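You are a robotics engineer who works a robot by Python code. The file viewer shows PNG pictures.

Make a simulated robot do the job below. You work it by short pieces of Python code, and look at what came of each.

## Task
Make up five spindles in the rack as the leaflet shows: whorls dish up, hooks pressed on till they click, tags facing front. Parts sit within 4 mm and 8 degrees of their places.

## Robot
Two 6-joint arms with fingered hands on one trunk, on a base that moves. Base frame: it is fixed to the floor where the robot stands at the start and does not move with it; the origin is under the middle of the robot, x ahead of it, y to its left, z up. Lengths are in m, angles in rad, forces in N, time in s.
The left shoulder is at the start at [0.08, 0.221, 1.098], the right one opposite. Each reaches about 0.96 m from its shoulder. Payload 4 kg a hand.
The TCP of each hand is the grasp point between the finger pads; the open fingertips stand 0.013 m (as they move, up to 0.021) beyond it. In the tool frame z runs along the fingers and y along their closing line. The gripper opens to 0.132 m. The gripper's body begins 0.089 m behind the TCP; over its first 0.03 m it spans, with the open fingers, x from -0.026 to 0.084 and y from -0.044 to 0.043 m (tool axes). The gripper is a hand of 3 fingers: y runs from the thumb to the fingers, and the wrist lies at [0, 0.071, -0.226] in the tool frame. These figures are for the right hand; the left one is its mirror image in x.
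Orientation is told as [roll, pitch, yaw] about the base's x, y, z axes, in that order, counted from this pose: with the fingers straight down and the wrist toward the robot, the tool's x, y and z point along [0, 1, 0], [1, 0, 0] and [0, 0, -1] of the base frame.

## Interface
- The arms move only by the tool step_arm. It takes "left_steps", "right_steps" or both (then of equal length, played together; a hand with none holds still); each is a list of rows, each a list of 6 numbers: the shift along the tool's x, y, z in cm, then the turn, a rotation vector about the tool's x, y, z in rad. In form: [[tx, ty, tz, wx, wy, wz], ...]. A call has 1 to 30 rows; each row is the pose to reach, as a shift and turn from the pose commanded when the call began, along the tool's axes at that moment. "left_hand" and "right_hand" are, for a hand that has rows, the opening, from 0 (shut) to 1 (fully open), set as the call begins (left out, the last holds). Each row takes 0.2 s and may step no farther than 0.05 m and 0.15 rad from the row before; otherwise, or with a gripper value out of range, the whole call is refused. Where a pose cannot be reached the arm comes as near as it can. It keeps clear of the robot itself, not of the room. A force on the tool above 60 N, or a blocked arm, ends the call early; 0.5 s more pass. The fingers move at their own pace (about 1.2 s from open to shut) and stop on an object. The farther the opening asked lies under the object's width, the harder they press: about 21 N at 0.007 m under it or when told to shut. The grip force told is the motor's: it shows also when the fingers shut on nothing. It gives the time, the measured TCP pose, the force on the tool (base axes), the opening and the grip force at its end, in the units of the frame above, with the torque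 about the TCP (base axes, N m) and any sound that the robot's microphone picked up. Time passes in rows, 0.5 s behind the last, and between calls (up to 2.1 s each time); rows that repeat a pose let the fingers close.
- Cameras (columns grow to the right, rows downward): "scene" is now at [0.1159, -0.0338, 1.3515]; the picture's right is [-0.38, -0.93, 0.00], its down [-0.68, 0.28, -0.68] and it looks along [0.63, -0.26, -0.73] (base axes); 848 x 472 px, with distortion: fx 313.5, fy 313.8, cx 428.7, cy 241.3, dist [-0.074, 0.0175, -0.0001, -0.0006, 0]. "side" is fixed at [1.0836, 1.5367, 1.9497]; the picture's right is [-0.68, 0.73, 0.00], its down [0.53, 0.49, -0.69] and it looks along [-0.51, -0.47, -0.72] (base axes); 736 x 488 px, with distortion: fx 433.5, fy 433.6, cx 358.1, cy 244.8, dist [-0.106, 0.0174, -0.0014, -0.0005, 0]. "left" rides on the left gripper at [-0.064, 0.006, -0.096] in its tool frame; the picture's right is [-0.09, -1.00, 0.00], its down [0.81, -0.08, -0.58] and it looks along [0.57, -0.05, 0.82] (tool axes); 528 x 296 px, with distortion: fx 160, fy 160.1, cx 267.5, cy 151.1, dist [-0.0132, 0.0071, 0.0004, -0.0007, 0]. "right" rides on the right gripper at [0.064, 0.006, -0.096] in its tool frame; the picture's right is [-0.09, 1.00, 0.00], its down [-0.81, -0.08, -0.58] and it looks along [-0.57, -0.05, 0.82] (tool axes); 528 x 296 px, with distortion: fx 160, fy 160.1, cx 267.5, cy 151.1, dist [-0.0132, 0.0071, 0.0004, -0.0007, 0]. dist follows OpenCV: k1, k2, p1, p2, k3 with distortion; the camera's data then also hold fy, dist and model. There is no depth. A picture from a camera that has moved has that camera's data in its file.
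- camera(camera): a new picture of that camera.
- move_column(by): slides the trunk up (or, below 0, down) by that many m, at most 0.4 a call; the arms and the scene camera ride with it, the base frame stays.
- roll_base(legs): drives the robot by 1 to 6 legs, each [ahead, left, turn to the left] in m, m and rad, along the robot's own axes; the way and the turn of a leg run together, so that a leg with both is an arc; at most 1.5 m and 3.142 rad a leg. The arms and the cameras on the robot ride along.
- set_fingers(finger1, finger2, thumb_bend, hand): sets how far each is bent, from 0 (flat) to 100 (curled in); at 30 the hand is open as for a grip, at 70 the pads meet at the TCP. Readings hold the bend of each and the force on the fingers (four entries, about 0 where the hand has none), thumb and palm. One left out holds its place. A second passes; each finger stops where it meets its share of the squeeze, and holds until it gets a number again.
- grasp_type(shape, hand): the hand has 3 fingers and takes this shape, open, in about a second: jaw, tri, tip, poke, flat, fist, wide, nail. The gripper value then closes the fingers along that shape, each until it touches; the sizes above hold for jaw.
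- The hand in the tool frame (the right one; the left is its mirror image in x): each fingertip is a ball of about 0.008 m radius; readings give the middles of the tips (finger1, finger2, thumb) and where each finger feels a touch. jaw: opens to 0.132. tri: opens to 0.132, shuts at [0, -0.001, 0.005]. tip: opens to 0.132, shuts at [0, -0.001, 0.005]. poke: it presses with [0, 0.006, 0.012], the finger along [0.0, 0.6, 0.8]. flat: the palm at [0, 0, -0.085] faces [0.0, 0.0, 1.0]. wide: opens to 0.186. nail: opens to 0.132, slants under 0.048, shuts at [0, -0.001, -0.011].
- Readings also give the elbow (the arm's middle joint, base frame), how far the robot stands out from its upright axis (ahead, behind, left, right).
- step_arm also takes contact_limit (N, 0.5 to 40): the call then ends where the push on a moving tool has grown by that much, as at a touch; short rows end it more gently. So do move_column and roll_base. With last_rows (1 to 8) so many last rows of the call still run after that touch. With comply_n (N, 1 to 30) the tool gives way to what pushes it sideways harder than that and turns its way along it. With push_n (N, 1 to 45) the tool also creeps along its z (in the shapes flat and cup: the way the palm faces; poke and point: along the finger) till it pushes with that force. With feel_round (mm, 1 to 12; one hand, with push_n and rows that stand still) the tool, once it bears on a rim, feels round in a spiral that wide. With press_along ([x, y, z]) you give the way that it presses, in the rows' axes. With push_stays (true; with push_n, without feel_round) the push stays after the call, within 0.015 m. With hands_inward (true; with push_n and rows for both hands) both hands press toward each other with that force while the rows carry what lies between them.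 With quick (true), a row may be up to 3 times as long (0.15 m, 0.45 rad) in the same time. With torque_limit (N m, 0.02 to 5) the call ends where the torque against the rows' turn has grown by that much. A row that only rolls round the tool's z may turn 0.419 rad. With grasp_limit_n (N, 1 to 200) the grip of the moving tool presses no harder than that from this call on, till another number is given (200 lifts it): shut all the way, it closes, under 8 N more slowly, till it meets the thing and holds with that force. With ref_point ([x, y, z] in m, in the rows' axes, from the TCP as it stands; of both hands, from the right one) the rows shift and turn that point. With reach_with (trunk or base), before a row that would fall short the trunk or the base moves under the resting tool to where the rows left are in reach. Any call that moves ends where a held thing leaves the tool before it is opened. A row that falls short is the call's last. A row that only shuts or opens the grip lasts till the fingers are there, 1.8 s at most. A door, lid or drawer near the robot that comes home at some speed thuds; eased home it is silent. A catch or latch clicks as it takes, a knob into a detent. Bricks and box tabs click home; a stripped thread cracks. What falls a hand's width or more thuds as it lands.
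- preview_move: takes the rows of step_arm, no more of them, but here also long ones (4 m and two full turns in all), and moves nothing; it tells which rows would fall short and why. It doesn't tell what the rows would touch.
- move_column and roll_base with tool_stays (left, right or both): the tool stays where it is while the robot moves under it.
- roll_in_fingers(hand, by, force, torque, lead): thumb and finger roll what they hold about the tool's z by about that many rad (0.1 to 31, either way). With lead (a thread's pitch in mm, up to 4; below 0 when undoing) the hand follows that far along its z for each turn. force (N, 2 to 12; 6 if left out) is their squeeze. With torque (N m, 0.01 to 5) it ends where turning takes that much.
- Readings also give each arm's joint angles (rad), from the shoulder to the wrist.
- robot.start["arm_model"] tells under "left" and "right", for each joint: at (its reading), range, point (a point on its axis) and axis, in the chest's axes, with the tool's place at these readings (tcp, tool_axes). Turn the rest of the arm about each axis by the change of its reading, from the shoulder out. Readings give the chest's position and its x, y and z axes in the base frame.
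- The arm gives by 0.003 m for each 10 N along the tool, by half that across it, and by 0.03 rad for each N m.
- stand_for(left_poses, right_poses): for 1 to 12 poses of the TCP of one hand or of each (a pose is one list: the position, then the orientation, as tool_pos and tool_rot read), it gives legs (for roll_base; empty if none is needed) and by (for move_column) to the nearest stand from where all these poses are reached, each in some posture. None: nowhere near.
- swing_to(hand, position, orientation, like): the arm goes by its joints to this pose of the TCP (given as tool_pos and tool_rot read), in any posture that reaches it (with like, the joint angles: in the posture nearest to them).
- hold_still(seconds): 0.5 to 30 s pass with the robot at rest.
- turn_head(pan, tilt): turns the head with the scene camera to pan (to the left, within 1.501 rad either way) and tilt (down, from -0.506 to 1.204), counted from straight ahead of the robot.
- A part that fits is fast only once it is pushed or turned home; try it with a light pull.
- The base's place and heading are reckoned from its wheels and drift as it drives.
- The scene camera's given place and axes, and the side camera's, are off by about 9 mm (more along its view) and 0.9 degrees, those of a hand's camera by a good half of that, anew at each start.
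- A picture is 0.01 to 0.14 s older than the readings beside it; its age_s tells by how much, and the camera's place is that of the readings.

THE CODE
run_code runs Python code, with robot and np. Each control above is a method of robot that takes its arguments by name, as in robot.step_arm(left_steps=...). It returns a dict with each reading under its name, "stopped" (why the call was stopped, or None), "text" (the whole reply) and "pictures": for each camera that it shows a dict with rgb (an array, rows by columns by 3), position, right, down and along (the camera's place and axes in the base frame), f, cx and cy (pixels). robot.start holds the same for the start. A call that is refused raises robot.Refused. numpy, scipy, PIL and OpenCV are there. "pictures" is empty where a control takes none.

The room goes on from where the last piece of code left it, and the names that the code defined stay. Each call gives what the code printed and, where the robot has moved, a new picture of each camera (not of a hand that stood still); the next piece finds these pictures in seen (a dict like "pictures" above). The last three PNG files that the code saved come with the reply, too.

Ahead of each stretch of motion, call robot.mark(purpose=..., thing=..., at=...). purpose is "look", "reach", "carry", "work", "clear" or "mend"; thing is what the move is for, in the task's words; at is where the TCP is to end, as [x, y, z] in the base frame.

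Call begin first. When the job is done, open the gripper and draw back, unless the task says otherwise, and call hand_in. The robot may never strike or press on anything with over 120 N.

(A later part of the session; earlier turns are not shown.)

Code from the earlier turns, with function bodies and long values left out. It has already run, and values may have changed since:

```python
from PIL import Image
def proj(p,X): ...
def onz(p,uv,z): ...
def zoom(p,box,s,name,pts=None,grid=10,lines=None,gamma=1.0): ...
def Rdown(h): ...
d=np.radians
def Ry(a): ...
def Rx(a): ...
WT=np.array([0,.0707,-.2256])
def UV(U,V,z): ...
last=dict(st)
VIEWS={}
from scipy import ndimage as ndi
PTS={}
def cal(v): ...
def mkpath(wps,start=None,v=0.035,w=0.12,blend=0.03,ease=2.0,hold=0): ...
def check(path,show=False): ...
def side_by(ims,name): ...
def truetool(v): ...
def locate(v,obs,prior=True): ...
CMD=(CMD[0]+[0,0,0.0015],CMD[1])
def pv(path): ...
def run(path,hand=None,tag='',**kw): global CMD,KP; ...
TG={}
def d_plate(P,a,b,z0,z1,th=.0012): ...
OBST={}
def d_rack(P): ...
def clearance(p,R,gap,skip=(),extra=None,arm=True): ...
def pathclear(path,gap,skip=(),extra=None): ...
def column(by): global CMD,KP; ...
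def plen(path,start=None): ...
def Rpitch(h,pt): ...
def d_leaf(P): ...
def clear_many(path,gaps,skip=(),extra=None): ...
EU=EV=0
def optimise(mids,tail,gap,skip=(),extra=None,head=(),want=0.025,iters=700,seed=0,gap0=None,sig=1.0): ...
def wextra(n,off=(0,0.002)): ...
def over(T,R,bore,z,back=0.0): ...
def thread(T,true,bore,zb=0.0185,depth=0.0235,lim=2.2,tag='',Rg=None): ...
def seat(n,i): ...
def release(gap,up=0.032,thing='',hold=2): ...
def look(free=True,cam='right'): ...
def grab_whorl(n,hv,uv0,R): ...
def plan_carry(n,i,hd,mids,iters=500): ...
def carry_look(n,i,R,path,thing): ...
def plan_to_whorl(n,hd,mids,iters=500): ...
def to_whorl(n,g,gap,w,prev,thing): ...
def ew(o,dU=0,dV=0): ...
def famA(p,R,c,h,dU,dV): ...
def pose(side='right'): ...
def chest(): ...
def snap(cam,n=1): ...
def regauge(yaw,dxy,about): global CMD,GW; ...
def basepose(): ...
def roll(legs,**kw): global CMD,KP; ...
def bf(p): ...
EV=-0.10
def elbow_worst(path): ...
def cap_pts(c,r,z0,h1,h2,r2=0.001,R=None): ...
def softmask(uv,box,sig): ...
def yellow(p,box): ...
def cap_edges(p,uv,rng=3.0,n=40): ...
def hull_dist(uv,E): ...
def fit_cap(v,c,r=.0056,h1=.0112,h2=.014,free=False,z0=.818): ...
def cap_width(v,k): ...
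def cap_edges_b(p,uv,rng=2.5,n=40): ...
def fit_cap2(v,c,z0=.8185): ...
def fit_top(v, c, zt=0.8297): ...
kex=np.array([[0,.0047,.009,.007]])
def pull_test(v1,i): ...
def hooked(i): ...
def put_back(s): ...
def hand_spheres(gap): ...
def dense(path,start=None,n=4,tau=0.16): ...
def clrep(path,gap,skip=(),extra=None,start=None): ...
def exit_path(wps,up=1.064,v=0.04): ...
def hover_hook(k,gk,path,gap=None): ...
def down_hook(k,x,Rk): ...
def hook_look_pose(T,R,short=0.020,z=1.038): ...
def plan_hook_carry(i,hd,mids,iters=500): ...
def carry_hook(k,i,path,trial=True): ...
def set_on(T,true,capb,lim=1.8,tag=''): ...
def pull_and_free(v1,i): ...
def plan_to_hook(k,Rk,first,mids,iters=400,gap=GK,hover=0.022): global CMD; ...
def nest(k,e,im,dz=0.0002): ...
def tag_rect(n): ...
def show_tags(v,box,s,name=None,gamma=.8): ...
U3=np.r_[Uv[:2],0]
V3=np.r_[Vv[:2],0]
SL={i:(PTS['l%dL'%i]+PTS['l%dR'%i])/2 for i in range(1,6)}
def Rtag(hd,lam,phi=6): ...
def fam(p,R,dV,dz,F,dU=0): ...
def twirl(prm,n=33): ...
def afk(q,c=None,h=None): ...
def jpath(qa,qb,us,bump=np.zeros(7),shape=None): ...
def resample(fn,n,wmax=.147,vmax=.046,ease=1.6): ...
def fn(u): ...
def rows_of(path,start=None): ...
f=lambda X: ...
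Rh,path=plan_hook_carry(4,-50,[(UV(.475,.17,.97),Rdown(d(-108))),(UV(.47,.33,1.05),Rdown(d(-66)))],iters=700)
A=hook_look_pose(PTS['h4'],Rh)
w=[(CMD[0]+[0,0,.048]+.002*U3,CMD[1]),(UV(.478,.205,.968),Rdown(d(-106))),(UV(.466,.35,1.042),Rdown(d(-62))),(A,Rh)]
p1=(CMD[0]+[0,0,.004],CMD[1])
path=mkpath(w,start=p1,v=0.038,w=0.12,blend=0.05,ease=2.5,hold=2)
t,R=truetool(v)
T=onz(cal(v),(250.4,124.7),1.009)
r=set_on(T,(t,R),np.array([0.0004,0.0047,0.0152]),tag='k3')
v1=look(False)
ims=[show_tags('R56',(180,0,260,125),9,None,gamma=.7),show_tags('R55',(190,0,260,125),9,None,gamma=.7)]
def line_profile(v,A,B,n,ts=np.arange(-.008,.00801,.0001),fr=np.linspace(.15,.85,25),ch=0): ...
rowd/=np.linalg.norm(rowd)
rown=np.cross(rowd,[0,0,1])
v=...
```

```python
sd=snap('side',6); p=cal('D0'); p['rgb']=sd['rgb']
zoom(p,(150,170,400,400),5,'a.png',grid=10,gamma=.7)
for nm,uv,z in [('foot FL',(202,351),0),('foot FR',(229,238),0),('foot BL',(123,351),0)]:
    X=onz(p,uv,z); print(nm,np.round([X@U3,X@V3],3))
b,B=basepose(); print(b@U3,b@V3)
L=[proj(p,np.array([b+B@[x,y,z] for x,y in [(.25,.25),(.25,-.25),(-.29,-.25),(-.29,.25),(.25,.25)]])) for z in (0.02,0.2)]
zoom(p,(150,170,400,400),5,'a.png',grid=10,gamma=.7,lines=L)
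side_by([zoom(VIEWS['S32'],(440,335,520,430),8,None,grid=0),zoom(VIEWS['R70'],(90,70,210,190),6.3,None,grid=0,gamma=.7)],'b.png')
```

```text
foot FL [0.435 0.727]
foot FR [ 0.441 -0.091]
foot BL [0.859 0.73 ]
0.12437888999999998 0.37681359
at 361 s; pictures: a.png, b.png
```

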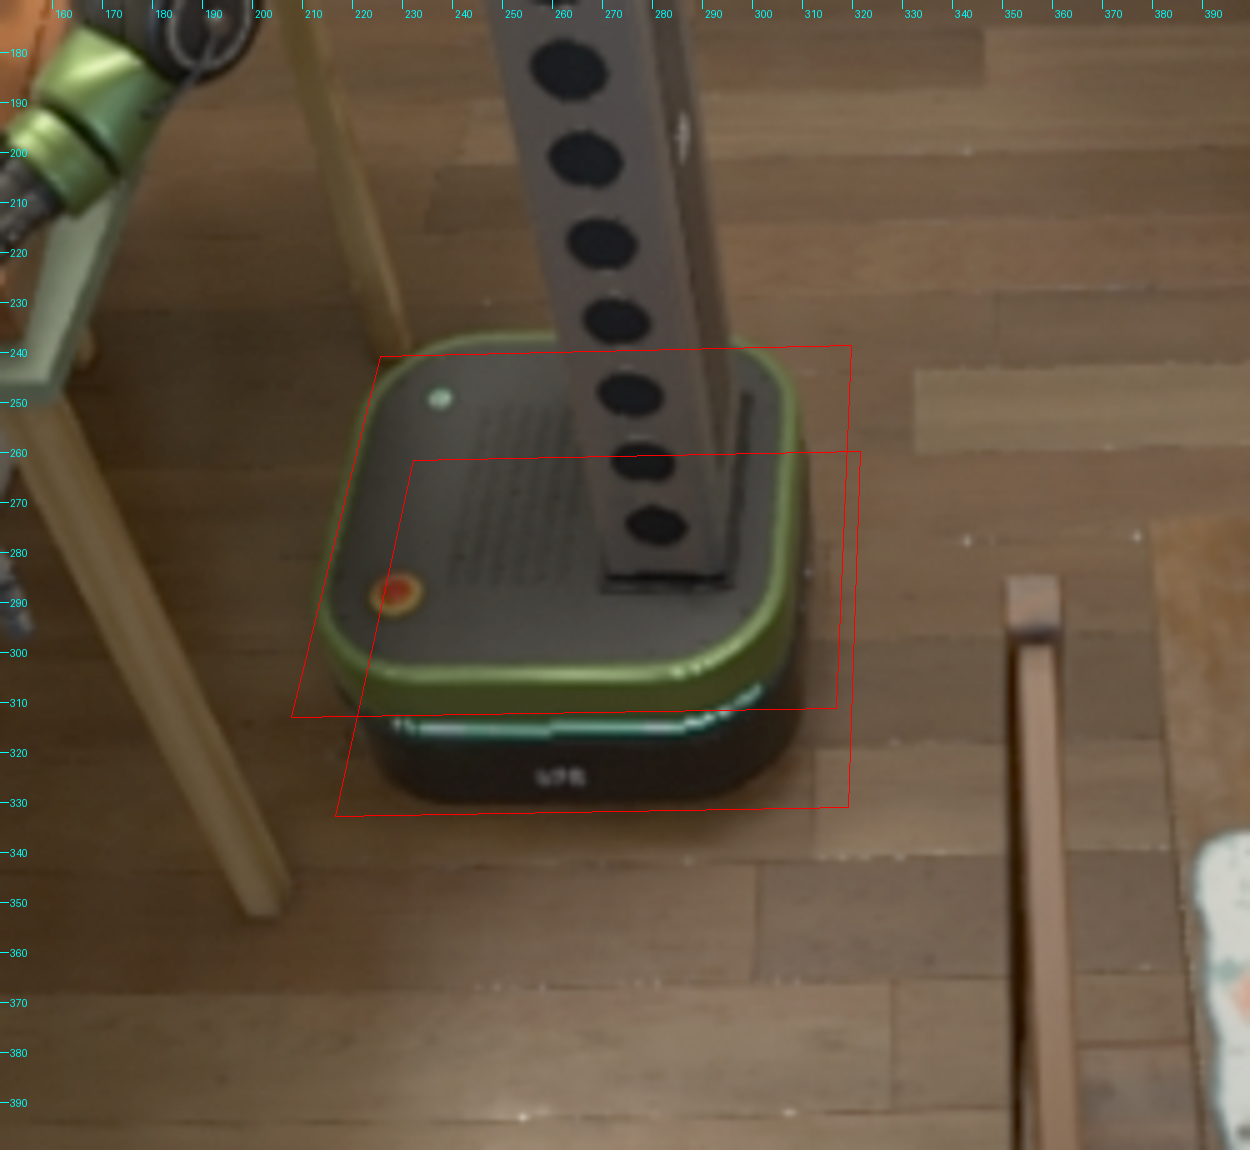

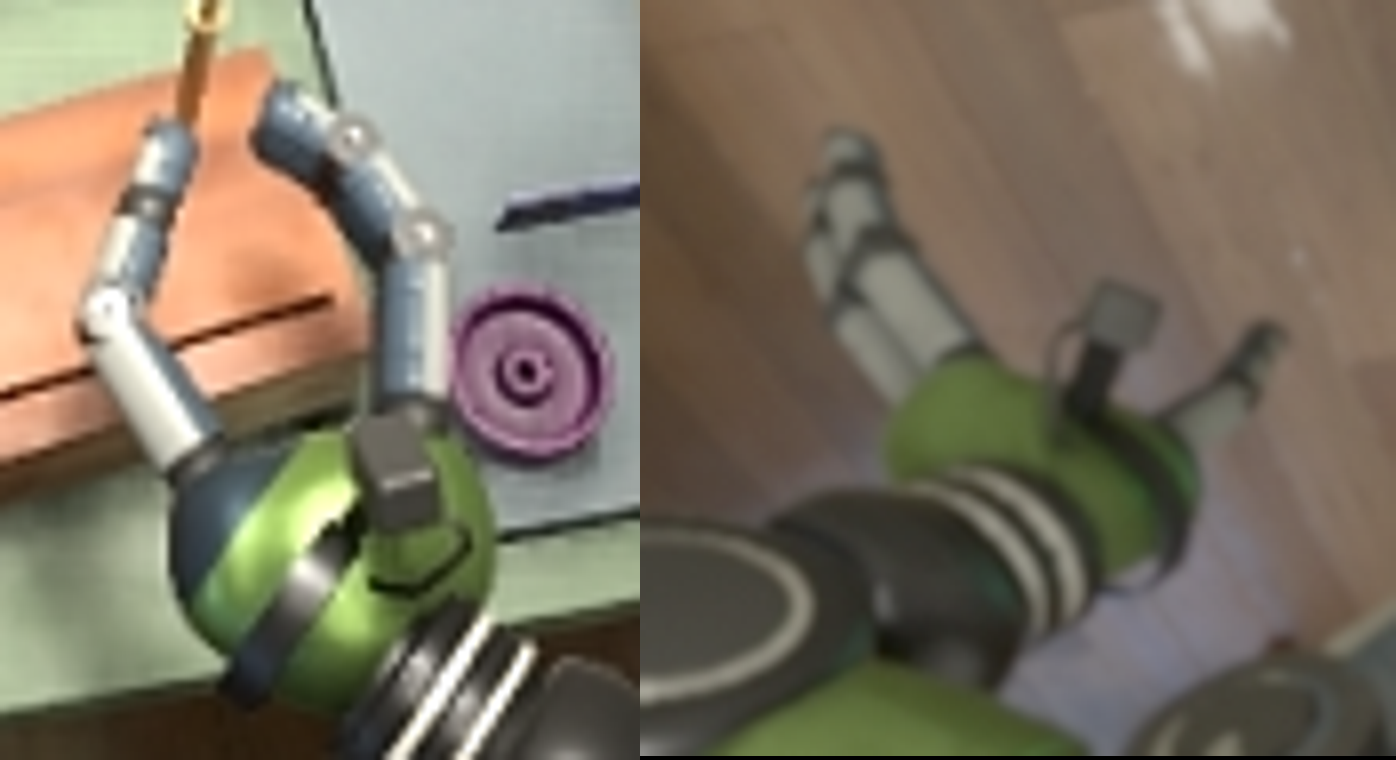

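```python
pl,Rl=pose('left'); f3=lambda X:np.round([X@U3,X@V3,X[2]],3)
print('left tcp',f3(pl),'wrist',f3(pl+Rl@WT),'elbow',f3(np.array(last['left_elbow'])),'cam',f3(pl+Rl@[-.064,.006,-.096]),'tips',[f3(pl+Rl@np.array(t)) for t in last['left_fingertips']],last['left_joint angles'])
print(np.round(np.c_[U3,V3,[0,0,1]].T@Rl,2))
s=look(cam='scene'); p=cal(s)
for nm,uv in [('table FL',(281,447)),('table FR',(598,394))]: print(nm,f3(onz(p,uv,.81)))
p=cal('D0')
for nm,uv,z in [('chair top',(356,288),.9),('chair top',(356,288),1.0),('table FL',(159,246),.81)]: print(nm,f3(onz(p,uv,z)))
c,h=chest()
for dU,dV,dz in [(-.18,.05,0),(-.2,0,0),(-.2,0,.03),(-.22,-.03,.03),(-.15,.1,.05)]:
    q=pl+dU*U3+dV*V3+[0,0,dz]; rows=[np.r_[100*Rl.T@(q-pl)*t,0,0,0].tolist() for t in np.linspace(0,1,8)[1:]]
    print(dU,dV,dz,robot.preview_move(left_steps=rows)['text'].split('\n')[0][:160])
```

```text
left tcp [0.441 0.937 0.737] wrist [0.423 0.912 0.971] elbow [0.234 0.646 1.081] cam [0.458 0.864 0.824] tips [array([0.502, 0.972, 0.763]), array([0.487, 0.99 , 0.764]), array([0.389, 0.896, 0.702])] [0.949, 0.052, 0.0, 1.306, -0.098, -1.609, -0.241]
[[-0.64  0.7   0.3 ]
 [ 0.76  0.57  0.29]
 [ 0.03  0.42 -0.91]]
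table FL [0.384 0.729 0.81 ]
table FR [ 0.398 -0.121  0.81 ]
chair top [-0.356  1.031  0.9  ]
chair top [-0.354  1.11   1.   ]
table FL [0.376 0.753 0.81 ]
-0.18 0.05 0 every row is in reach
-0.2 0 0 every row is in reach
-0.2 0 0.03 every row is in reach
-0.22 -0.03 0.03 every row is in reach
-0.15 0.1 0.05 every row is in reach
at 361 s; pictures: scene, side
```

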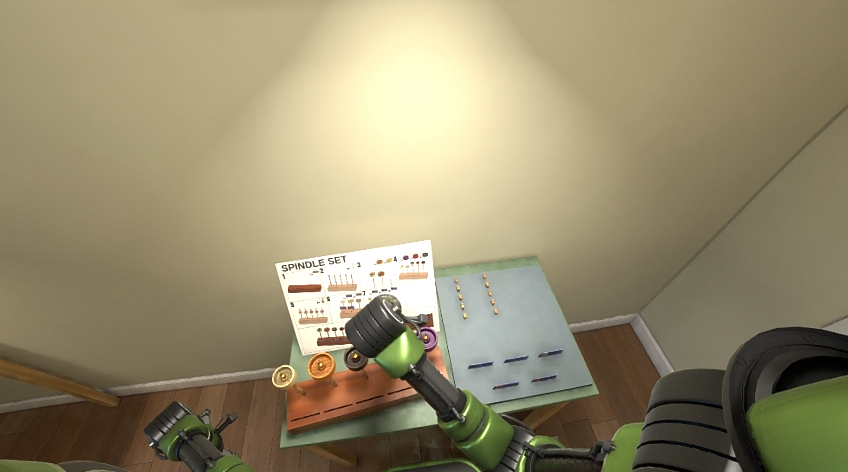

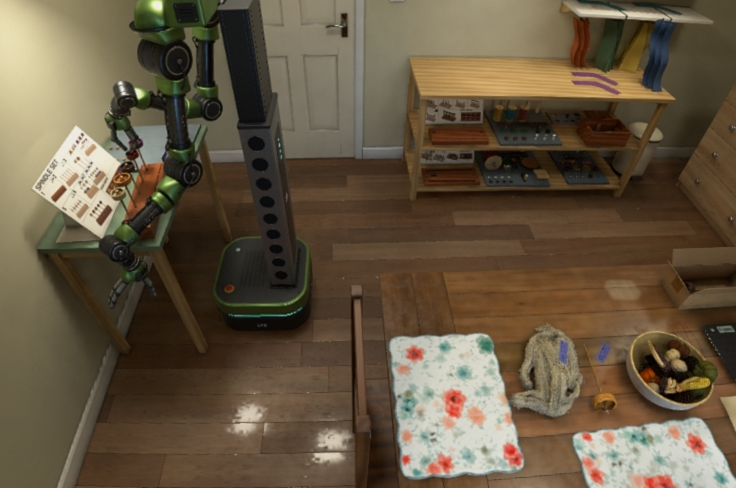

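```python
def vheight(v,ub,ut,z0=.8185):
    p=cal(v); B=onz(p,ub,z0); zs=np.arange(.835,.855,.0002); e=[np.linalg.norm(onz(p,ut,z)[:2]-B[:2]) for z in zs]; i=np.argmin(e); return round(zs[i],4),round(e[i],4),f3(B)
print(VIEWS['R89']['tool'][0])
for nm,v,ub,ut in [('C r','R89',(321.5,97),(337,112.3)),('W r','R89',(396,152.8),(420.5,173.3)),('R r','R89',(178.5,138.5),(164.5,159.2)),('C l','R89',(440,62),(490,69.3)),('P r','R89',(275.5,179.5),(278,201)),('W l','R56',(207.5,102),(194.3,114.5)),('P r','R74',(262.3,202.5),(260.7,221)),('M l','R74',(282,191),(284.3,209.5))]:
    print(nm,vheight(v,ub,ut))
```

```text
[ 0.3777 -0.301   0.8331]
C r (np.float64(0.8468), np.float64(0.0005), array([0.458, 0.097, 0.818]))
W r (np.float64(0.844), np.float64(0.0006), array([0.522, 0.153, 0.818]))
R r (np.float64(0.8432), np.float64(0.0021), array([ 0.459, -0.015,  0.818]))
C l (np.float64(0.8444), np.float64(0.0006), array([0.457, 0.167, 0.818]))
P r (np.float64(0.8432), np.float64(0.0011), array([0.524, 0.048, 0.818]))
W l (np.float64(0.8422), np.float64(0.0005), array([0.52 , 0.223, 0.818]))
P r (np.float64(0.8444), np.float64(0.0011), array([0.527, 0.044, 0.818]))
M l (np.float64(0.8444), np.float64(0.0007), array([0.529, 0.011, 0.818]))
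at 361 s; pictures: none, as the robot has not moved
```

```python
import inspect
ps=robot.camera(camera='scene')['pictures']['scene']; Image.fromarray(ps['rgb']).resize((1696,944),Image.BICUBIC).save('a.png')
pd=robot.camera(camera='side')['pictures']['side']; Image.fromarray(pd['rgb']).resize((1472,976),Image.BICUBIC).save('b.png')
pr=robot.camera(camera='right')['pictures']['right']; Image.fromarray(pr['rgb']).resize((1584,888),Image.BICUBIC).save('c.png')
print(list(VIEWS.keys()))
print({k:OBST[k][1:] for k in ['tM','leaf','wall','rack','wM','S1','K1']})
print(TG)
```

```text
['R2', 'S2', 'S1', 'R1', 'S0', 'D0', 'R3', 'S3', 'R4', 'R5', 'R6', 'S6', 'R7', 'R8', 'R9', 'R10', 'R11', 'S11', 'R12', 'R13', 'R14', 'R15', 'R16', 'S16', 'R16i', 'R17', 'R17g', 'R18', 'S18', 'R18i', 'R19', 'R19g', 'R20', 'S20', 'R20i', 'R21', 'R22', 'R23', 'R24', 'R25', 'R26', 'R27', 'R28', 'R29', 'R29g', 'R30', 'S30', 'R30i', 'S31', 'R32', 'S32', 'R33', 'S33', 'R34', 'R35', 'R36', 'R37', 'R38', 'R39', 'R40', 'R41', 'R42', 'R43', 'R44', 'R45', 'R46', 'R47', 'R48', 'R49', 'R50', 'R51', 'R52', 'R53', 'S54', 'R55', 'R56', 'R57', 'R58', 'R59', 'R60', 'R61', 'R62', 'R63', 'R64', 'R65', 'R66', 'R67', 'R68', 'R69', 'R70', 'R71', 'R72', 'R73', 'R74', 'R75', 'R76', 'R77', 'R78', 'R79', 'R80', 'R81', 'R82', 'R83', 'R84', 'R85', 'R86', 'R87', 'R88', 'R89', 'R90', 'R91', 'R92', 'R93', 'R94', 'S95']
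{'tM': (array([ 0.3814, -0.361 ,  0.818 ]), array([ 0.3336, -0.4097,  0.8437]), 0.818, 0.8437, 0.0013), 'leaf': (), 'wall': (), 'rack': (), 'wM': (array([0.8209, 0.1214]), np.float64(0.0275), 0.984, 1.007), 'S1': (array([0.8209, 0.1214]), 0.007, 0.86, 1.009), 'K1': (array([0.8209, 0.1214]), 0.009, 1.0, 1.038)}
{'W': (array([ 0.5263, -0.2098,  0.818 ]), array([ 0.4771, -0.2592,  0.8437])), 'P': (array([ 0.4538, -0.2824,  0.818 ]), array([ 0.4054, -0.3343,  0.8437])), 'M': (array([ 0.3805, -0.3601,  0.818 ]), array([ 0.3327, -0.4088,  0.8437])), 'C': (array([ 0.4411, -0.2023,  0.818 ]), array([ 0.3923, -0.2521,  0.8437])), 'R': (array([ 0.3646, -0.2822,  0.818 ]), array([ 0.3173, -0.3313,  0.8437]))}
at 361 s; pictures: a.png, b.png, c.png
```

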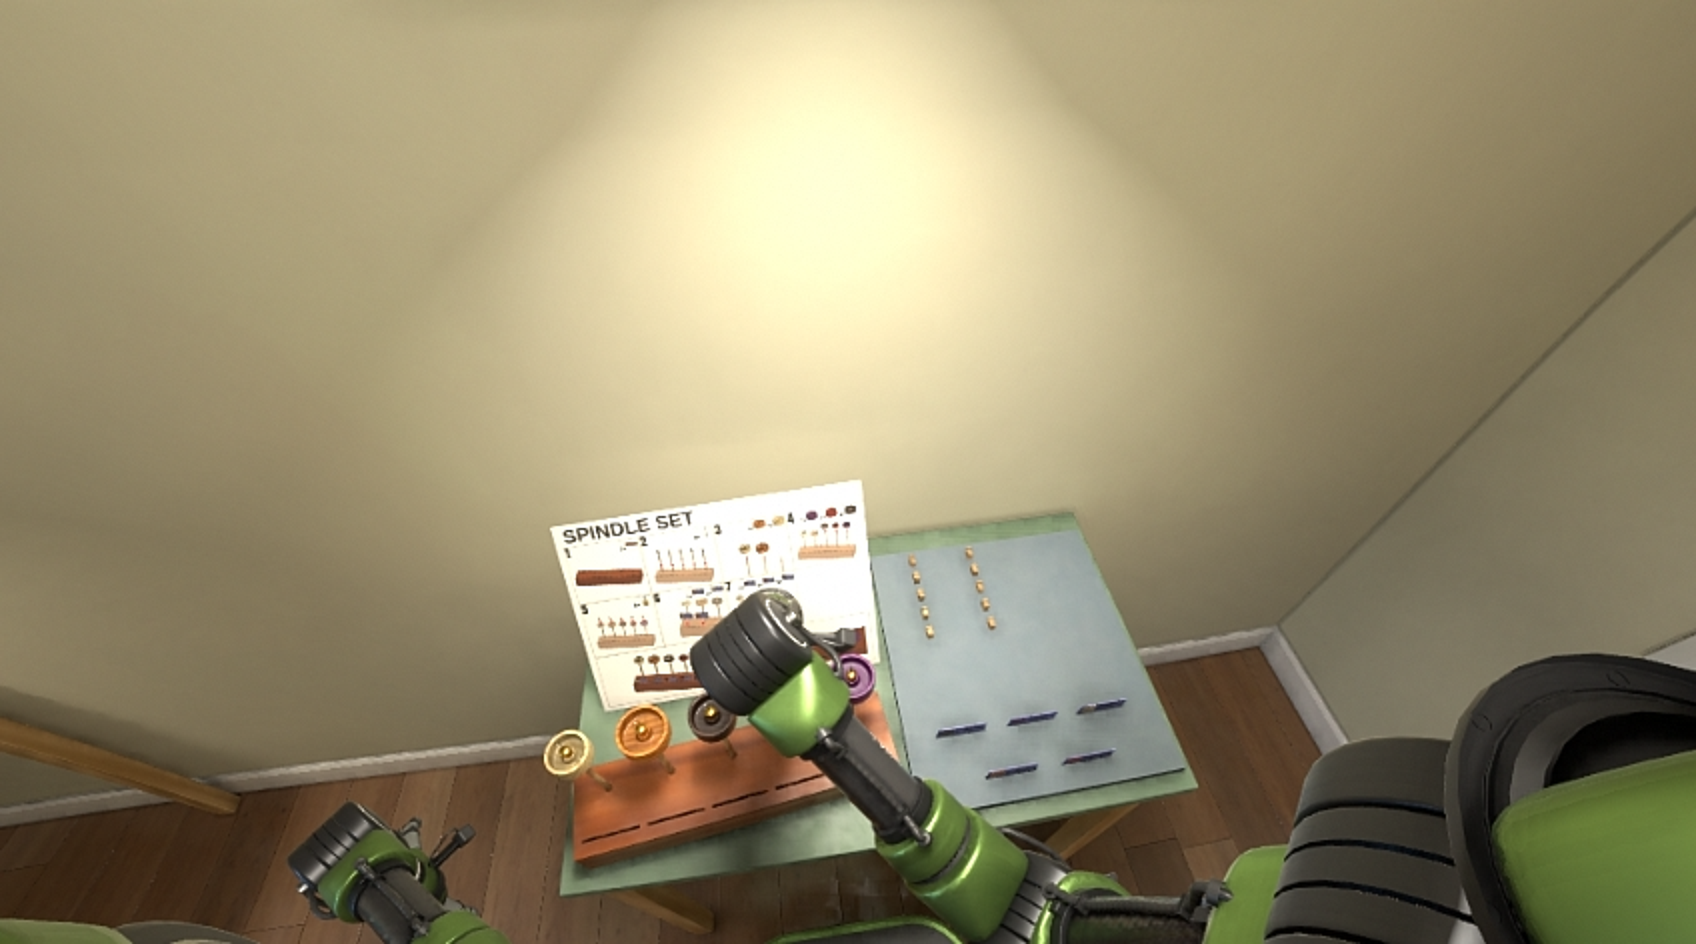

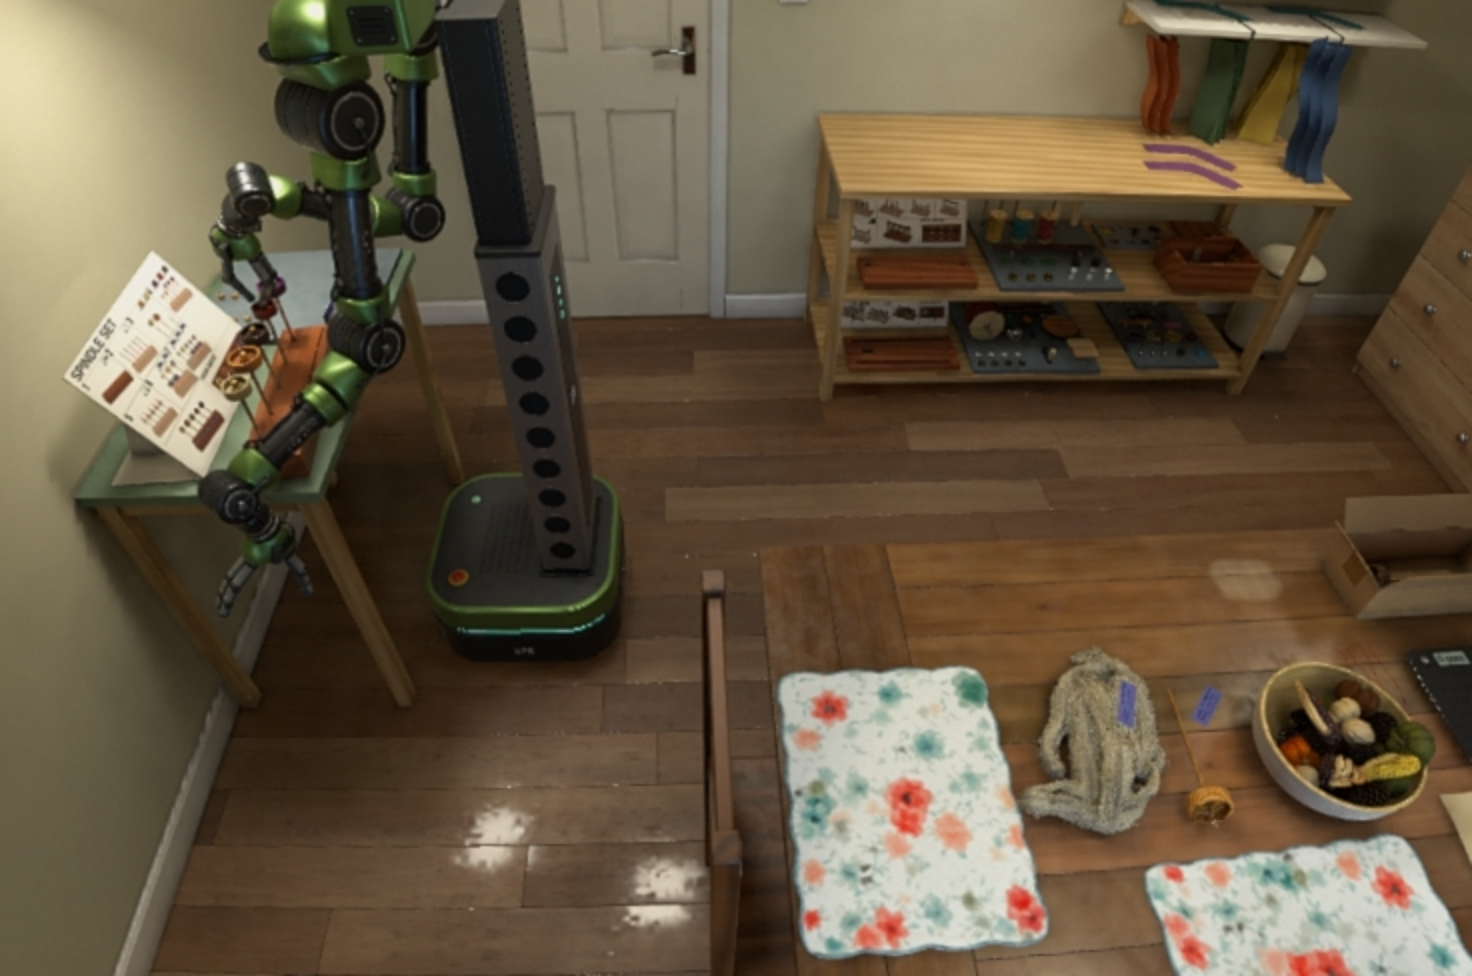

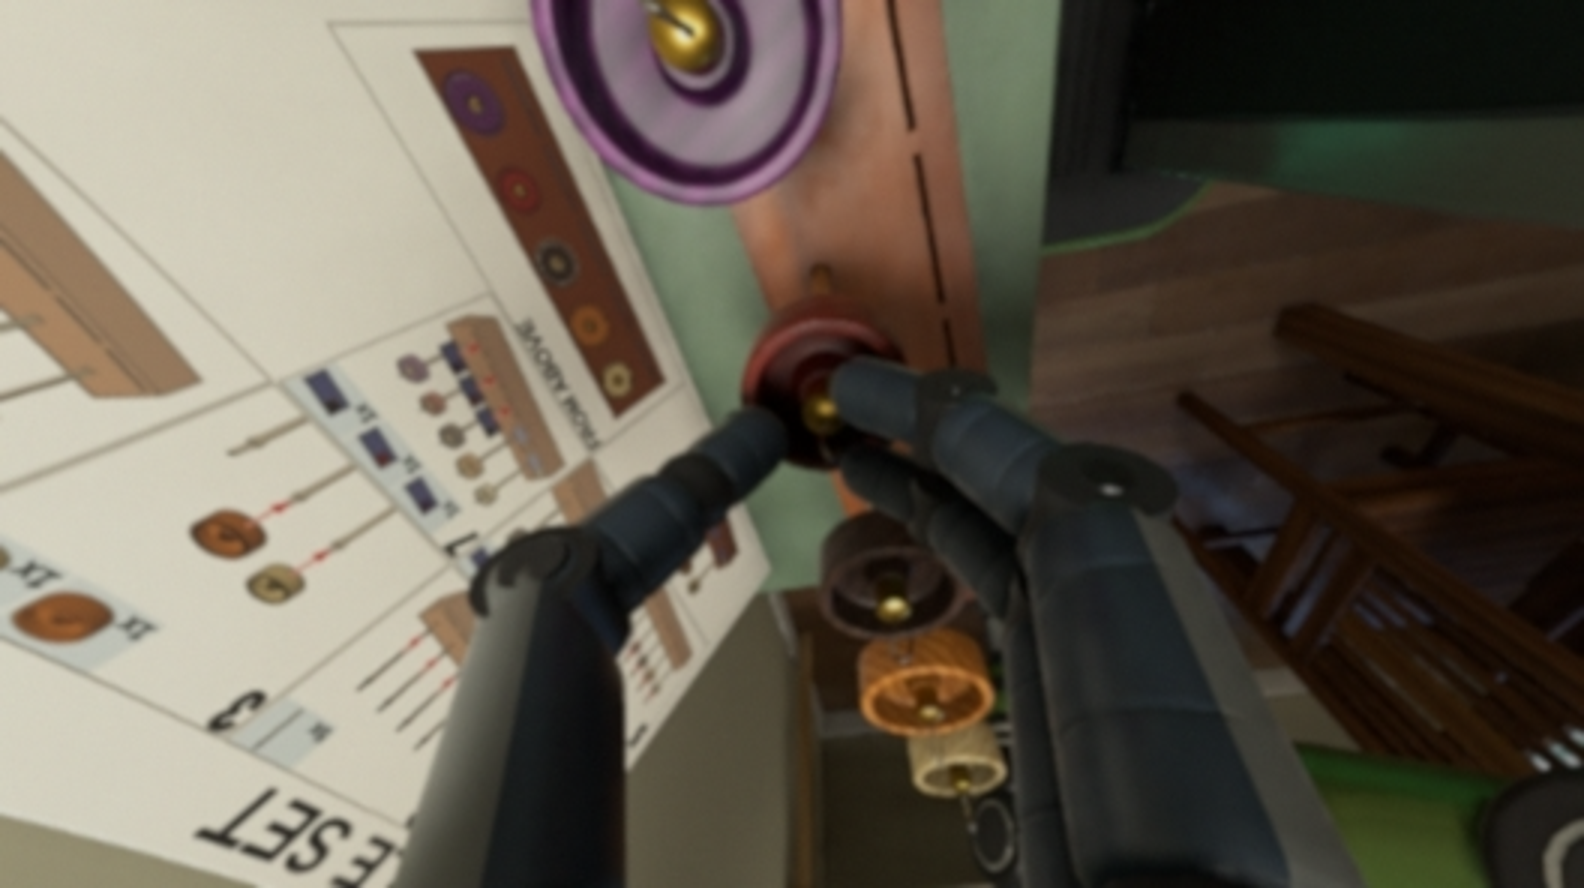

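```python
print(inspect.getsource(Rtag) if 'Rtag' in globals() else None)
def Rtag(hd,lam,phi): return Rdown(d(hd))@Ry(d(lam))@Rx(d(phi))
R=Rtag(-45,20,8); print(np.round([f3(R[:,k]) for k in range(3)],3) if 'f3' in globals() else R)
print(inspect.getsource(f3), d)
PIN=np.array([0,-.009,.003])
BOX=np.array([[x,-.038,z,.006] for x in (-.02,0,.02) for z in (-.092,-.105,-.12,-.135)])
for n,i in zip('MCWRP',range(1,6)):
    for lam in (-10,0,6,12,20):
        s=''
        for off in (-.016,0,.016):
            R=Rtag(-36.6,lam,8); out=[];outb=[]
            for z in (.878,.89,.905):
                p=np.r_[(SL[i][:2]+off*rowd[:2]),z]-R@PIN
                out.append(clearance(p,R,.026,skip=('rack',),arm=False)); outb.append(clearance(p,R,.026,skip=('rack',),extra=BOX,arm=False))
            s+='  off %+d: %4.1f%s box %4.1f%s'%(off*1000,1000*min(out)[0],min(out)[1],1000*min(outb)[0],min(outb)[1])
        print(n,lam,s)
```

```text
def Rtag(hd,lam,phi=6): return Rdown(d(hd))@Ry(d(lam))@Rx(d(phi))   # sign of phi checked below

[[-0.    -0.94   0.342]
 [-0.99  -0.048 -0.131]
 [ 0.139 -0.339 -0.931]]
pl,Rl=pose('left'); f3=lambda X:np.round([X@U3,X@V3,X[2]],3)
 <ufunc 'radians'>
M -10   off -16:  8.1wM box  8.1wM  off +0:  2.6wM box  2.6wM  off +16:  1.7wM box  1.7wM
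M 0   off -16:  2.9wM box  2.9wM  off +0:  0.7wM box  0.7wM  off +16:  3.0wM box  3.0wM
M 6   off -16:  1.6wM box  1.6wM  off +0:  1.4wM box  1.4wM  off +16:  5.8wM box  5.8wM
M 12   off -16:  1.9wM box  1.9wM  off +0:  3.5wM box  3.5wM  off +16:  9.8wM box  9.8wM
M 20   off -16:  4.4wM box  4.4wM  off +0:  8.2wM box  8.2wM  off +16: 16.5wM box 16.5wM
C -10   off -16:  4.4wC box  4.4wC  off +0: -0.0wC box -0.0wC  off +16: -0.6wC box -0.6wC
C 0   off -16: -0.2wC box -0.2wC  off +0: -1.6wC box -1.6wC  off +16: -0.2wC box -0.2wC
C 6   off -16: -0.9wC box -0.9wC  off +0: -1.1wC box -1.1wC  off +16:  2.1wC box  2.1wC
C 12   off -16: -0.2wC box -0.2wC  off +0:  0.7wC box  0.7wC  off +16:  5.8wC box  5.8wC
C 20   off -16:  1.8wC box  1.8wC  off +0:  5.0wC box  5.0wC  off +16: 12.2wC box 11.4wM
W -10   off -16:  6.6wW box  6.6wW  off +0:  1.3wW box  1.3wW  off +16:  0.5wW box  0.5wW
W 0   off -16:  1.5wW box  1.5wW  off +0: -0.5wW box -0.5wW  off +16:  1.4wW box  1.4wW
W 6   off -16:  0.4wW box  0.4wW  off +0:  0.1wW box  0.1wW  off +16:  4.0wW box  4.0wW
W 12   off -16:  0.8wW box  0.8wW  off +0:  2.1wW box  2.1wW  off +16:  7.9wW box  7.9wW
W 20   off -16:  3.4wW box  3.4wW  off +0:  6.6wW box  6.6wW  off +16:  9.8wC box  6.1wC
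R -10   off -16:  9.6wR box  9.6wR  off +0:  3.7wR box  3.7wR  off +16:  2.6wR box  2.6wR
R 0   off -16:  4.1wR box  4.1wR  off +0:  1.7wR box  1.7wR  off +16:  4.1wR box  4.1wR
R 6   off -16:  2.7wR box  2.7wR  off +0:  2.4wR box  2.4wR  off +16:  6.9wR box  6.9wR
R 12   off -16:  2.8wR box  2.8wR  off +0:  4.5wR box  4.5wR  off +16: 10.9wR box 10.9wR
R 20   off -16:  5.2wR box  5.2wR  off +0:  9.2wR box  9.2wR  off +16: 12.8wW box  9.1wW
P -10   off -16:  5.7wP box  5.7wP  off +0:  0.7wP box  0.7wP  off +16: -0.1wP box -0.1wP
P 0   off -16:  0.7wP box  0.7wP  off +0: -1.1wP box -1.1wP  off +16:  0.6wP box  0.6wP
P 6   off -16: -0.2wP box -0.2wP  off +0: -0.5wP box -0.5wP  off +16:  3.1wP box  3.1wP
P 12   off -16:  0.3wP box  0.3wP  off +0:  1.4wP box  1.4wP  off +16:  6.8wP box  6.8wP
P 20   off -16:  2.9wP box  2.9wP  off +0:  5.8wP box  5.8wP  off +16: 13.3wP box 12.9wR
at 361 s; pictures: none, as the robot has not moved
```

```python
for n,i in zip('MCWRP',range(1,6)):
    c=OBST['w'+n][1]; print(n,np.round(1000*np.array([(c-SL[i][:2])@rown[:2],(c-SL[i][:2])@rowd[:2]]),1),OBST['w'+n][2:])
def parts(p,R,gap,name):
    S=hand_spheres(gap); P=p+S[:,:3]@R.T; f=OBST[name]; D=f[0](P,*f[1:])-S[:,3]; j=np.argmin(D); return round(1000*D[j],1),np.round(S[j],3).tolist()
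for phi in (8,12,16):
  for z in (.872,.878,.885,.895,.905):
    R=Rtag(-36.6,5,phi); p=np.r_[SL[2][:2]+.016*rowd[:2],z]-R@PIN; print(phi,z,parts(p,R,.026,'wC'),parts(p,R,.026,'S2')[0])
zoom(pd,(80,60,200,180),8,'a.png',gamma=.7)
zoom(pd,(80,220,200,320),8,'b.png',gamma=.7)
```

```text
M [58.1 -0.3] (np.float64(0.0275), 0.984, 1.007)
C [58.3 -0.1] (np.float64(0.0325), 0.984, 1.007)
W [57.9  0.1] (np.float64(0.0295), 0.984, 1.007)
R [58.   0.1] (np.float64(0.0258), 0.984, 1.007)
P [58.   0.2] (np.float64(0.030799999999999998), 0.984, 1.007)
8 0.872 (np.float64(9.9), [0.0, -0.018, -0.112, 0.028]) 12.5
8 0.878 (np.float64(9.9), [0.0, -0.018, -0.112, 0.028]) 12.5
8 0.885 (np.float64(9.9), [0.0, -0.018, -0.112, 0.028]) 12.5
8 0.895 (np.float64(7.0), [0.0, -0.032, -0.076, 0.014]) 12.5
8 0.905 (np.float64(1.6), [0.0, -0.04, -0.061, 0.014]) 12.5
12 0.872 (np.float64(17.4), [0.0, -0.018, -0.112, 0.028]) 15.7
12 0.878 (np.float64(17.4), [0.0, -0.018, -0.112, 0.028]) 15.7
12 0.885 (np.float64(16.1), [0.0, -0.032, -0.076, 0.014]) 15.7
12 0.895 (np.float64(11.1), [0.0, -0.04, -0.061, 0.014]) 15.7
12 0.905 (np.float64(3.8), [0.0, -0.04, -0.061, 0.014]) 15.7
16 0.872 (np.float64(24.9), [0.0, -0.018, -0.112, 0.028]) 19.1
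16 0.878 (np.float64(24.4), [0.0, -0.032, -0.076, 0.014]) 19.1
16 0.885 (np.float64(20.5), [0.0, -0.032, -0.076, 0.014]) 19.1
16 0.895 (np.float64(13.1), [0.0, -0.04, -0.061, 0.014]) 19.1
16 0.905 (np.float64(7.0), [0.0, -0.04, -0.061, 0.014]) 19.1
at 361 s; pictures: a.png, b.png
```

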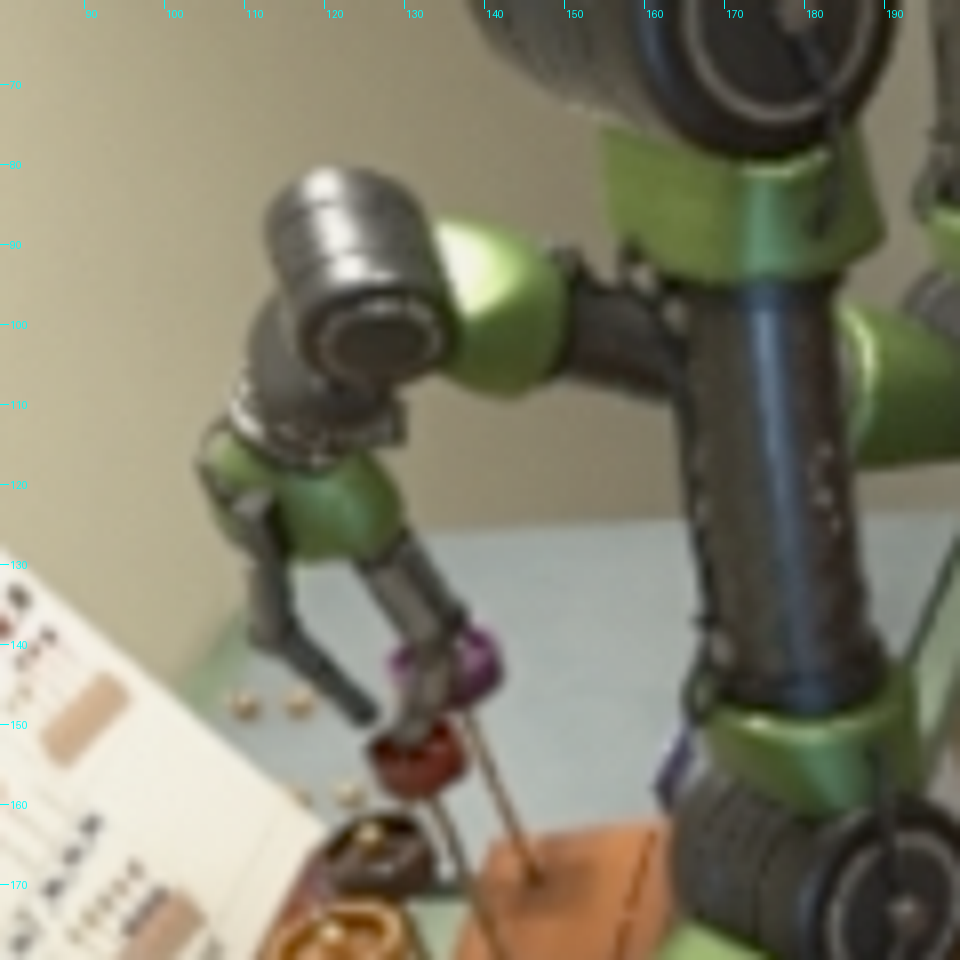

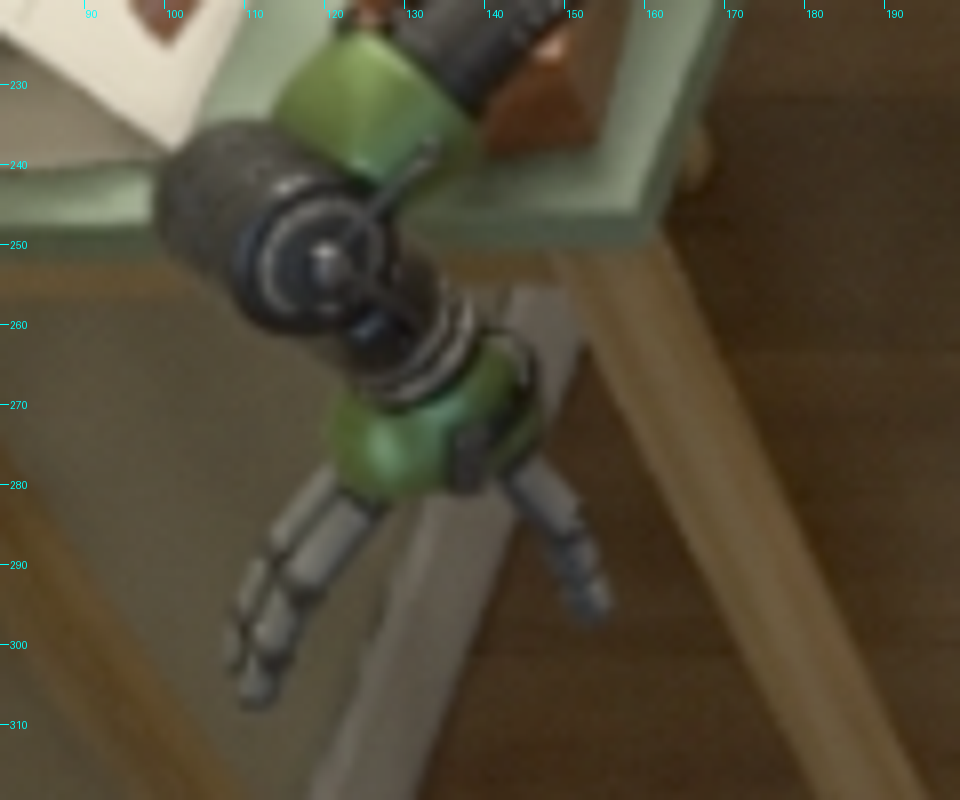

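```python
def tagpose(n,lam,off,z,phi=8,pin=PIN,C=None,hd=None):
    a,b=TG[n]; e=(a-b)[:2]; e=np.r_[e/np.linalg.norm(e),0]; C=(a+b)/2 if C is None else C
    hd=np.degrees(np.arctan2(e[1],e[0]))-90 if hd is None else hd
    R=Rtag(hd,lam,phi); return np.r_[C[:2]+off*e[:2],z]-R@pin,R
b0,B0=basepose(); print(f3(b0),EU,EV)
V1=.205; dV=V1-b0@V3
pM=tagpose('M',20,.006,.8345); hM=tagpose('M',20,.006,.888)
print(f3(pM[0]),np.degrees(np.arctan2(*(TG['M'][0]-TG['M'][1])[[1,0]]))-90)
for V in (.19,.205,.22,.235): print(V,[round(fam(*q,V-.476,0,'B'),2) for q in (pM,hM)])
hov=(hM[0]-dV*V3,hM[1])
path=exit_path([(UV(.53,.30,1.075),Rtag(-48,8,3)),(UV(.52,.19,1.0),Rtag(-45,17,7)),hov],v=.042)
clrep(path,.02,skip=('K4',)); check(path,True); print(pv(path))
pl,Rl=pose('left'); print(f3(pl))
```

```text
[0.124 0.377 0.   ] 0 -0.1
[ 0.515 -0.013  0.836] -44.452761360050424
0.19 [np.float64(0.37), np.float64(0.25)]
0.205 [np.float64(0.31), np.float64(0.19)]
0.22 [np.float64(0.24), np.float64(0.13)]
0.235 [np.float64(0.16), np.float64(0.06)]
6wR 9wR 16S4 25S4 35S4 28K5 18K5 17K5 23K5 40wP 57wP 84wP 67tW 40tW 32tW 32tW | margin 0.10 elbow -0.075 rows 16
[0.536 0.419 1.032] [-0.78  0.1   0.    2.11 -0.52 -1.7  -2.47] E [0.26 0.21 1.09] W [0.47 0.43 1.26]
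[0.536 0.419 1.041] [-0.78  0.11  0.    2.12 -0.53 -1.72 -2.48] E [0.26 0.22 1.09] W [0.47 0.43 1.27]
[0.536 0.419 1.053] [-0.78  0.13  0.    2.14 -0.53 -1.75 -2.5 ] E [0.26 0.22 1.09] W [0.47 0.43 1.28]
[0.536 0.419 1.064] [-0.78  0.15  0.    2.15 -0.53 -1.78 -2.51] E [0.27 0.23 1.09] W [0.47 0.43 1.29]
[0.535 0.409 1.065] [-0.77  0.13  0.    2.18 -0.53 -1.78 -2.54] E [0.27 0.22 1.09] W [0.46 0.42 1.29]
[0.534 0.378 1.068] [-0.73  0.09  0.    2.24 -0.54 -1.78 -2.61] E [0.26 0.21 1.08] W [0.46 0.39 1.29]
[0.532 0.337 1.071] [-0.67  0.04  0.    2.31 -0.54 -1.77 -2.7 ] E [0.24 0.19 1.08] W [0.45 0.36 1.29]
[0.529 0.299 1.066] [-0.61 -0.03  0.    2.36 -0.54 -1.72 -2.78] E [0.22 0.17 1.08] W [0.45 0.33 1.29]
[0.527 0.263 1.05 ] [-0.55 -0.13  0.    2.38 -0.53 -1.63 -2.83] E [0.2  0.15 1.08] W [0.44 0.31 1.27]
[0.524 0.23  1.027] [-0.48 -0.22  0.    2.38 -0.52 -1.5  -2.87] E [0.16 0.14 1.08] W [0.43 0.28 1.24]
[0.521 0.201 1.   ] [-0.42 -0.31  0.    2.35 -0.51 -1.36 -2.9 ] E [0.13 0.13 1.09] W [0.42 0.26 1.21]
[0.518 0.182 0.967] [-0.37 -0.38  0.    2.29 -0.52 -1.21 -2.89] E [0.11 0.12 1.09] W [0.42 0.25 1.17]
[0.516 0.17  0.928] [-0.35 -0.41  0.    2.2  -0.55 -1.08 -2.86] E [0.1  0.12 1.1 ] W [0.42 0.24 1.13]
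[0.515 0.161 0.899] [-0.32 -0.43  0.    2.12 -0.57 -0.99 -2.82] E [0.09 0.12 1.1 ] W [0.41 0.23 1.1 ]
[0.515 0.159 0.89 ] [-0.32 -0.44  0.    2.09 -0.58 -0.96 -2.81] E [0.09 0.12 1.1 ] W [0.41 0.23 1.09]
[0.515 0.159 0.89 ] [-0.32 -0.44  0.    2.09 -0.58 -0.96 -2.81] E [0.09 0.12 1.1 ] W [0.41 0.23 1.09]
rows 16 margin 0.1 max joint step 0.14
every row is in reach
[0.441 0.937 0.737]
at 361 s; pictures: scene, side
```

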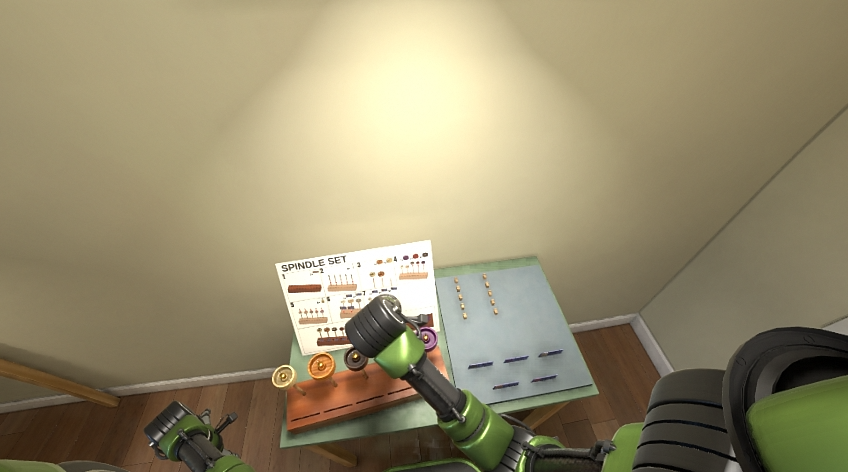

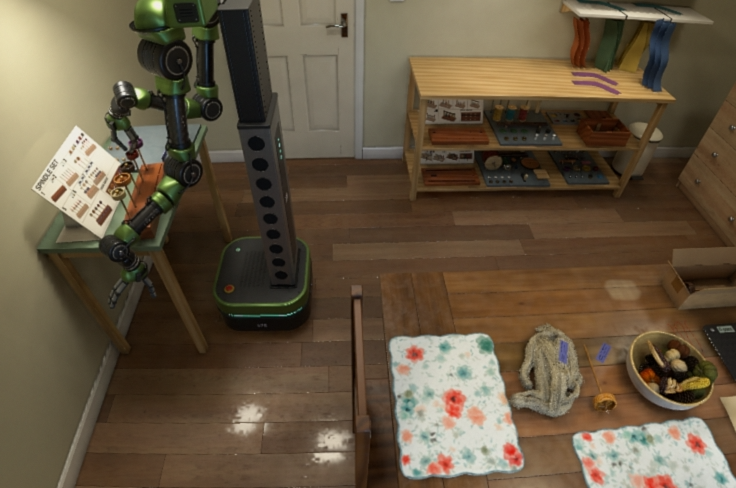

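```python
for z in (.85,1.0): print('chair',f3(onz(pd,(356,290),z)),f3(onz(pd,(362,425),z)))
print('left elbow',f3(np.array(last['left_elbow'])) if 'left_elbow' in last else [k for k in last if 'elbow' in k])
n=len(path); s=np.clip(np.arange(1,n+1)/(n-2),0,1); s=3*s**2-2*s**3
Lrows=[np.r_[100*Rl.T@(-.21*U3*k),0,0,0].tolist() for k in s]
print(robot.preview_move(left_steps=Lrows,right_steps=rows_of(path))['text'][:300])
robot.mark(purpose='reach',thing='maple tag',at=bf(pM[0]))
r=run(path,hand=.036/.132,tag='to tags',left_steps=Lrows)
print(f3(pose('left')[0]), r['stands out'] if 'stands out' in r else [(k,r[k]) for k in r if 'stand' in k or 'elbow' in k])
```

```text
chair [-0.344  0.999  0.85 ] [-0.345  1.435  0.85 ]
chair [-0.341  1.115  1.   ] [-0.342  1.492  1.   ]
left elbow [0.234 0.646 1.081]
every row is in reach
left fingertips at the last pose, as now bent (base frame): [[0.894, 0.481, 0.765], [0.896, 0.504, 0.766], [0.76, 0.506, 0.704]]
right fingertips at the last pose, as now bent (base frame): [[0.458, -0.253, 0.888], [0.474, -0.237, 0.88], [0.487, -0.263, 0.889]]
[to tags] t 365.1 stop  | pos [ 0.4769 -0.2533  0.8905] err mm [ 0.9 -1.6  0.9] mrad [ 3. -1.  3.] F [0.0, 0.2, -0.2] T [0.0, 0.0, 0.01] gap 0.0351 grip 0.2
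    ["left joints allow a turn about the tool's z of: [1.745, -1.745]"]
[0.232 0.937 0.74 ] [0.452, 0.29, 0.625, 0.323]
at 365 s; pictures: scene, right, left, side
```

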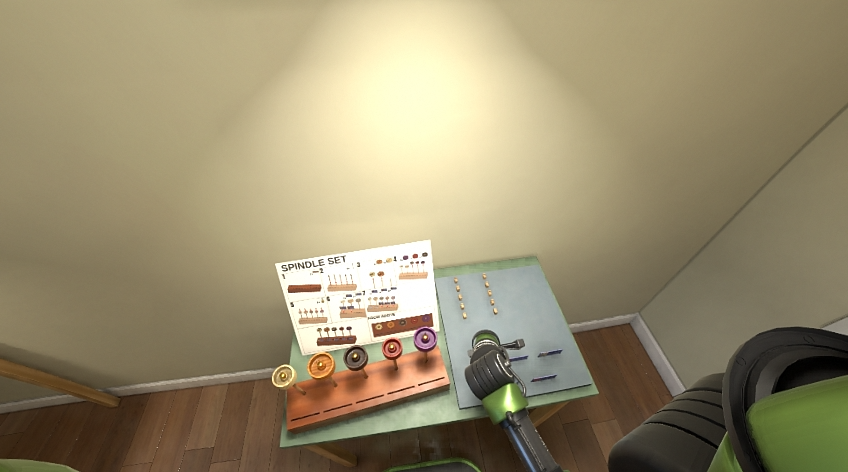

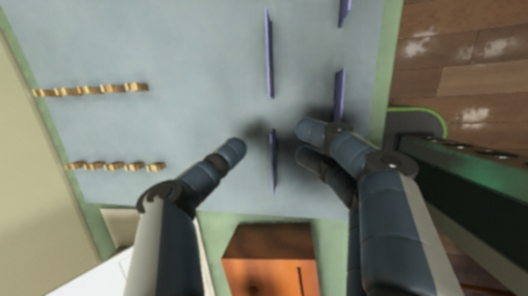

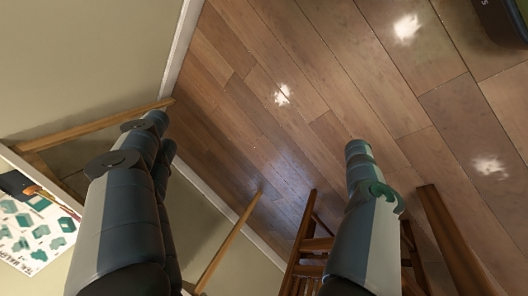

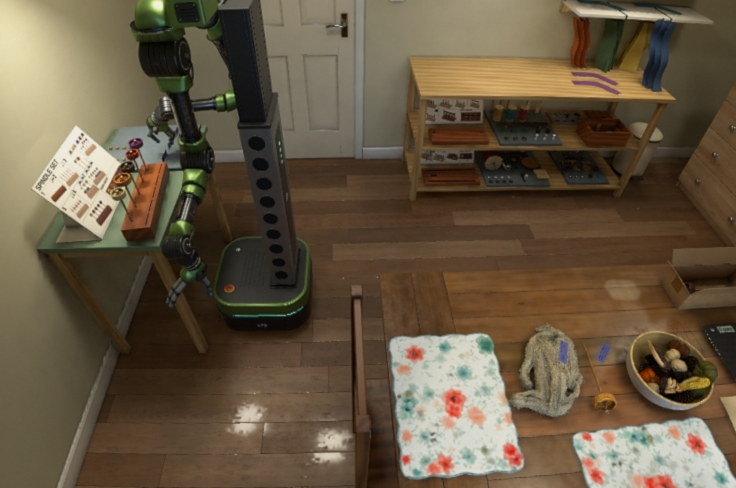

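```python
v1=look(); s1=look(cam='scene'); print(v1,s1)
zoom(VIEWS[v1],(240,0,370,210),5,'a.png',gamma=.8)
show_tags(v1,(240,0,370,210),5,'b.png')
zoom(VIEWS[s1],(260,230,480,440),5,'c.png',gamma=1)
```

```text
R96 S97
at 365 s; pictures: a.png, b.png, c.png
```

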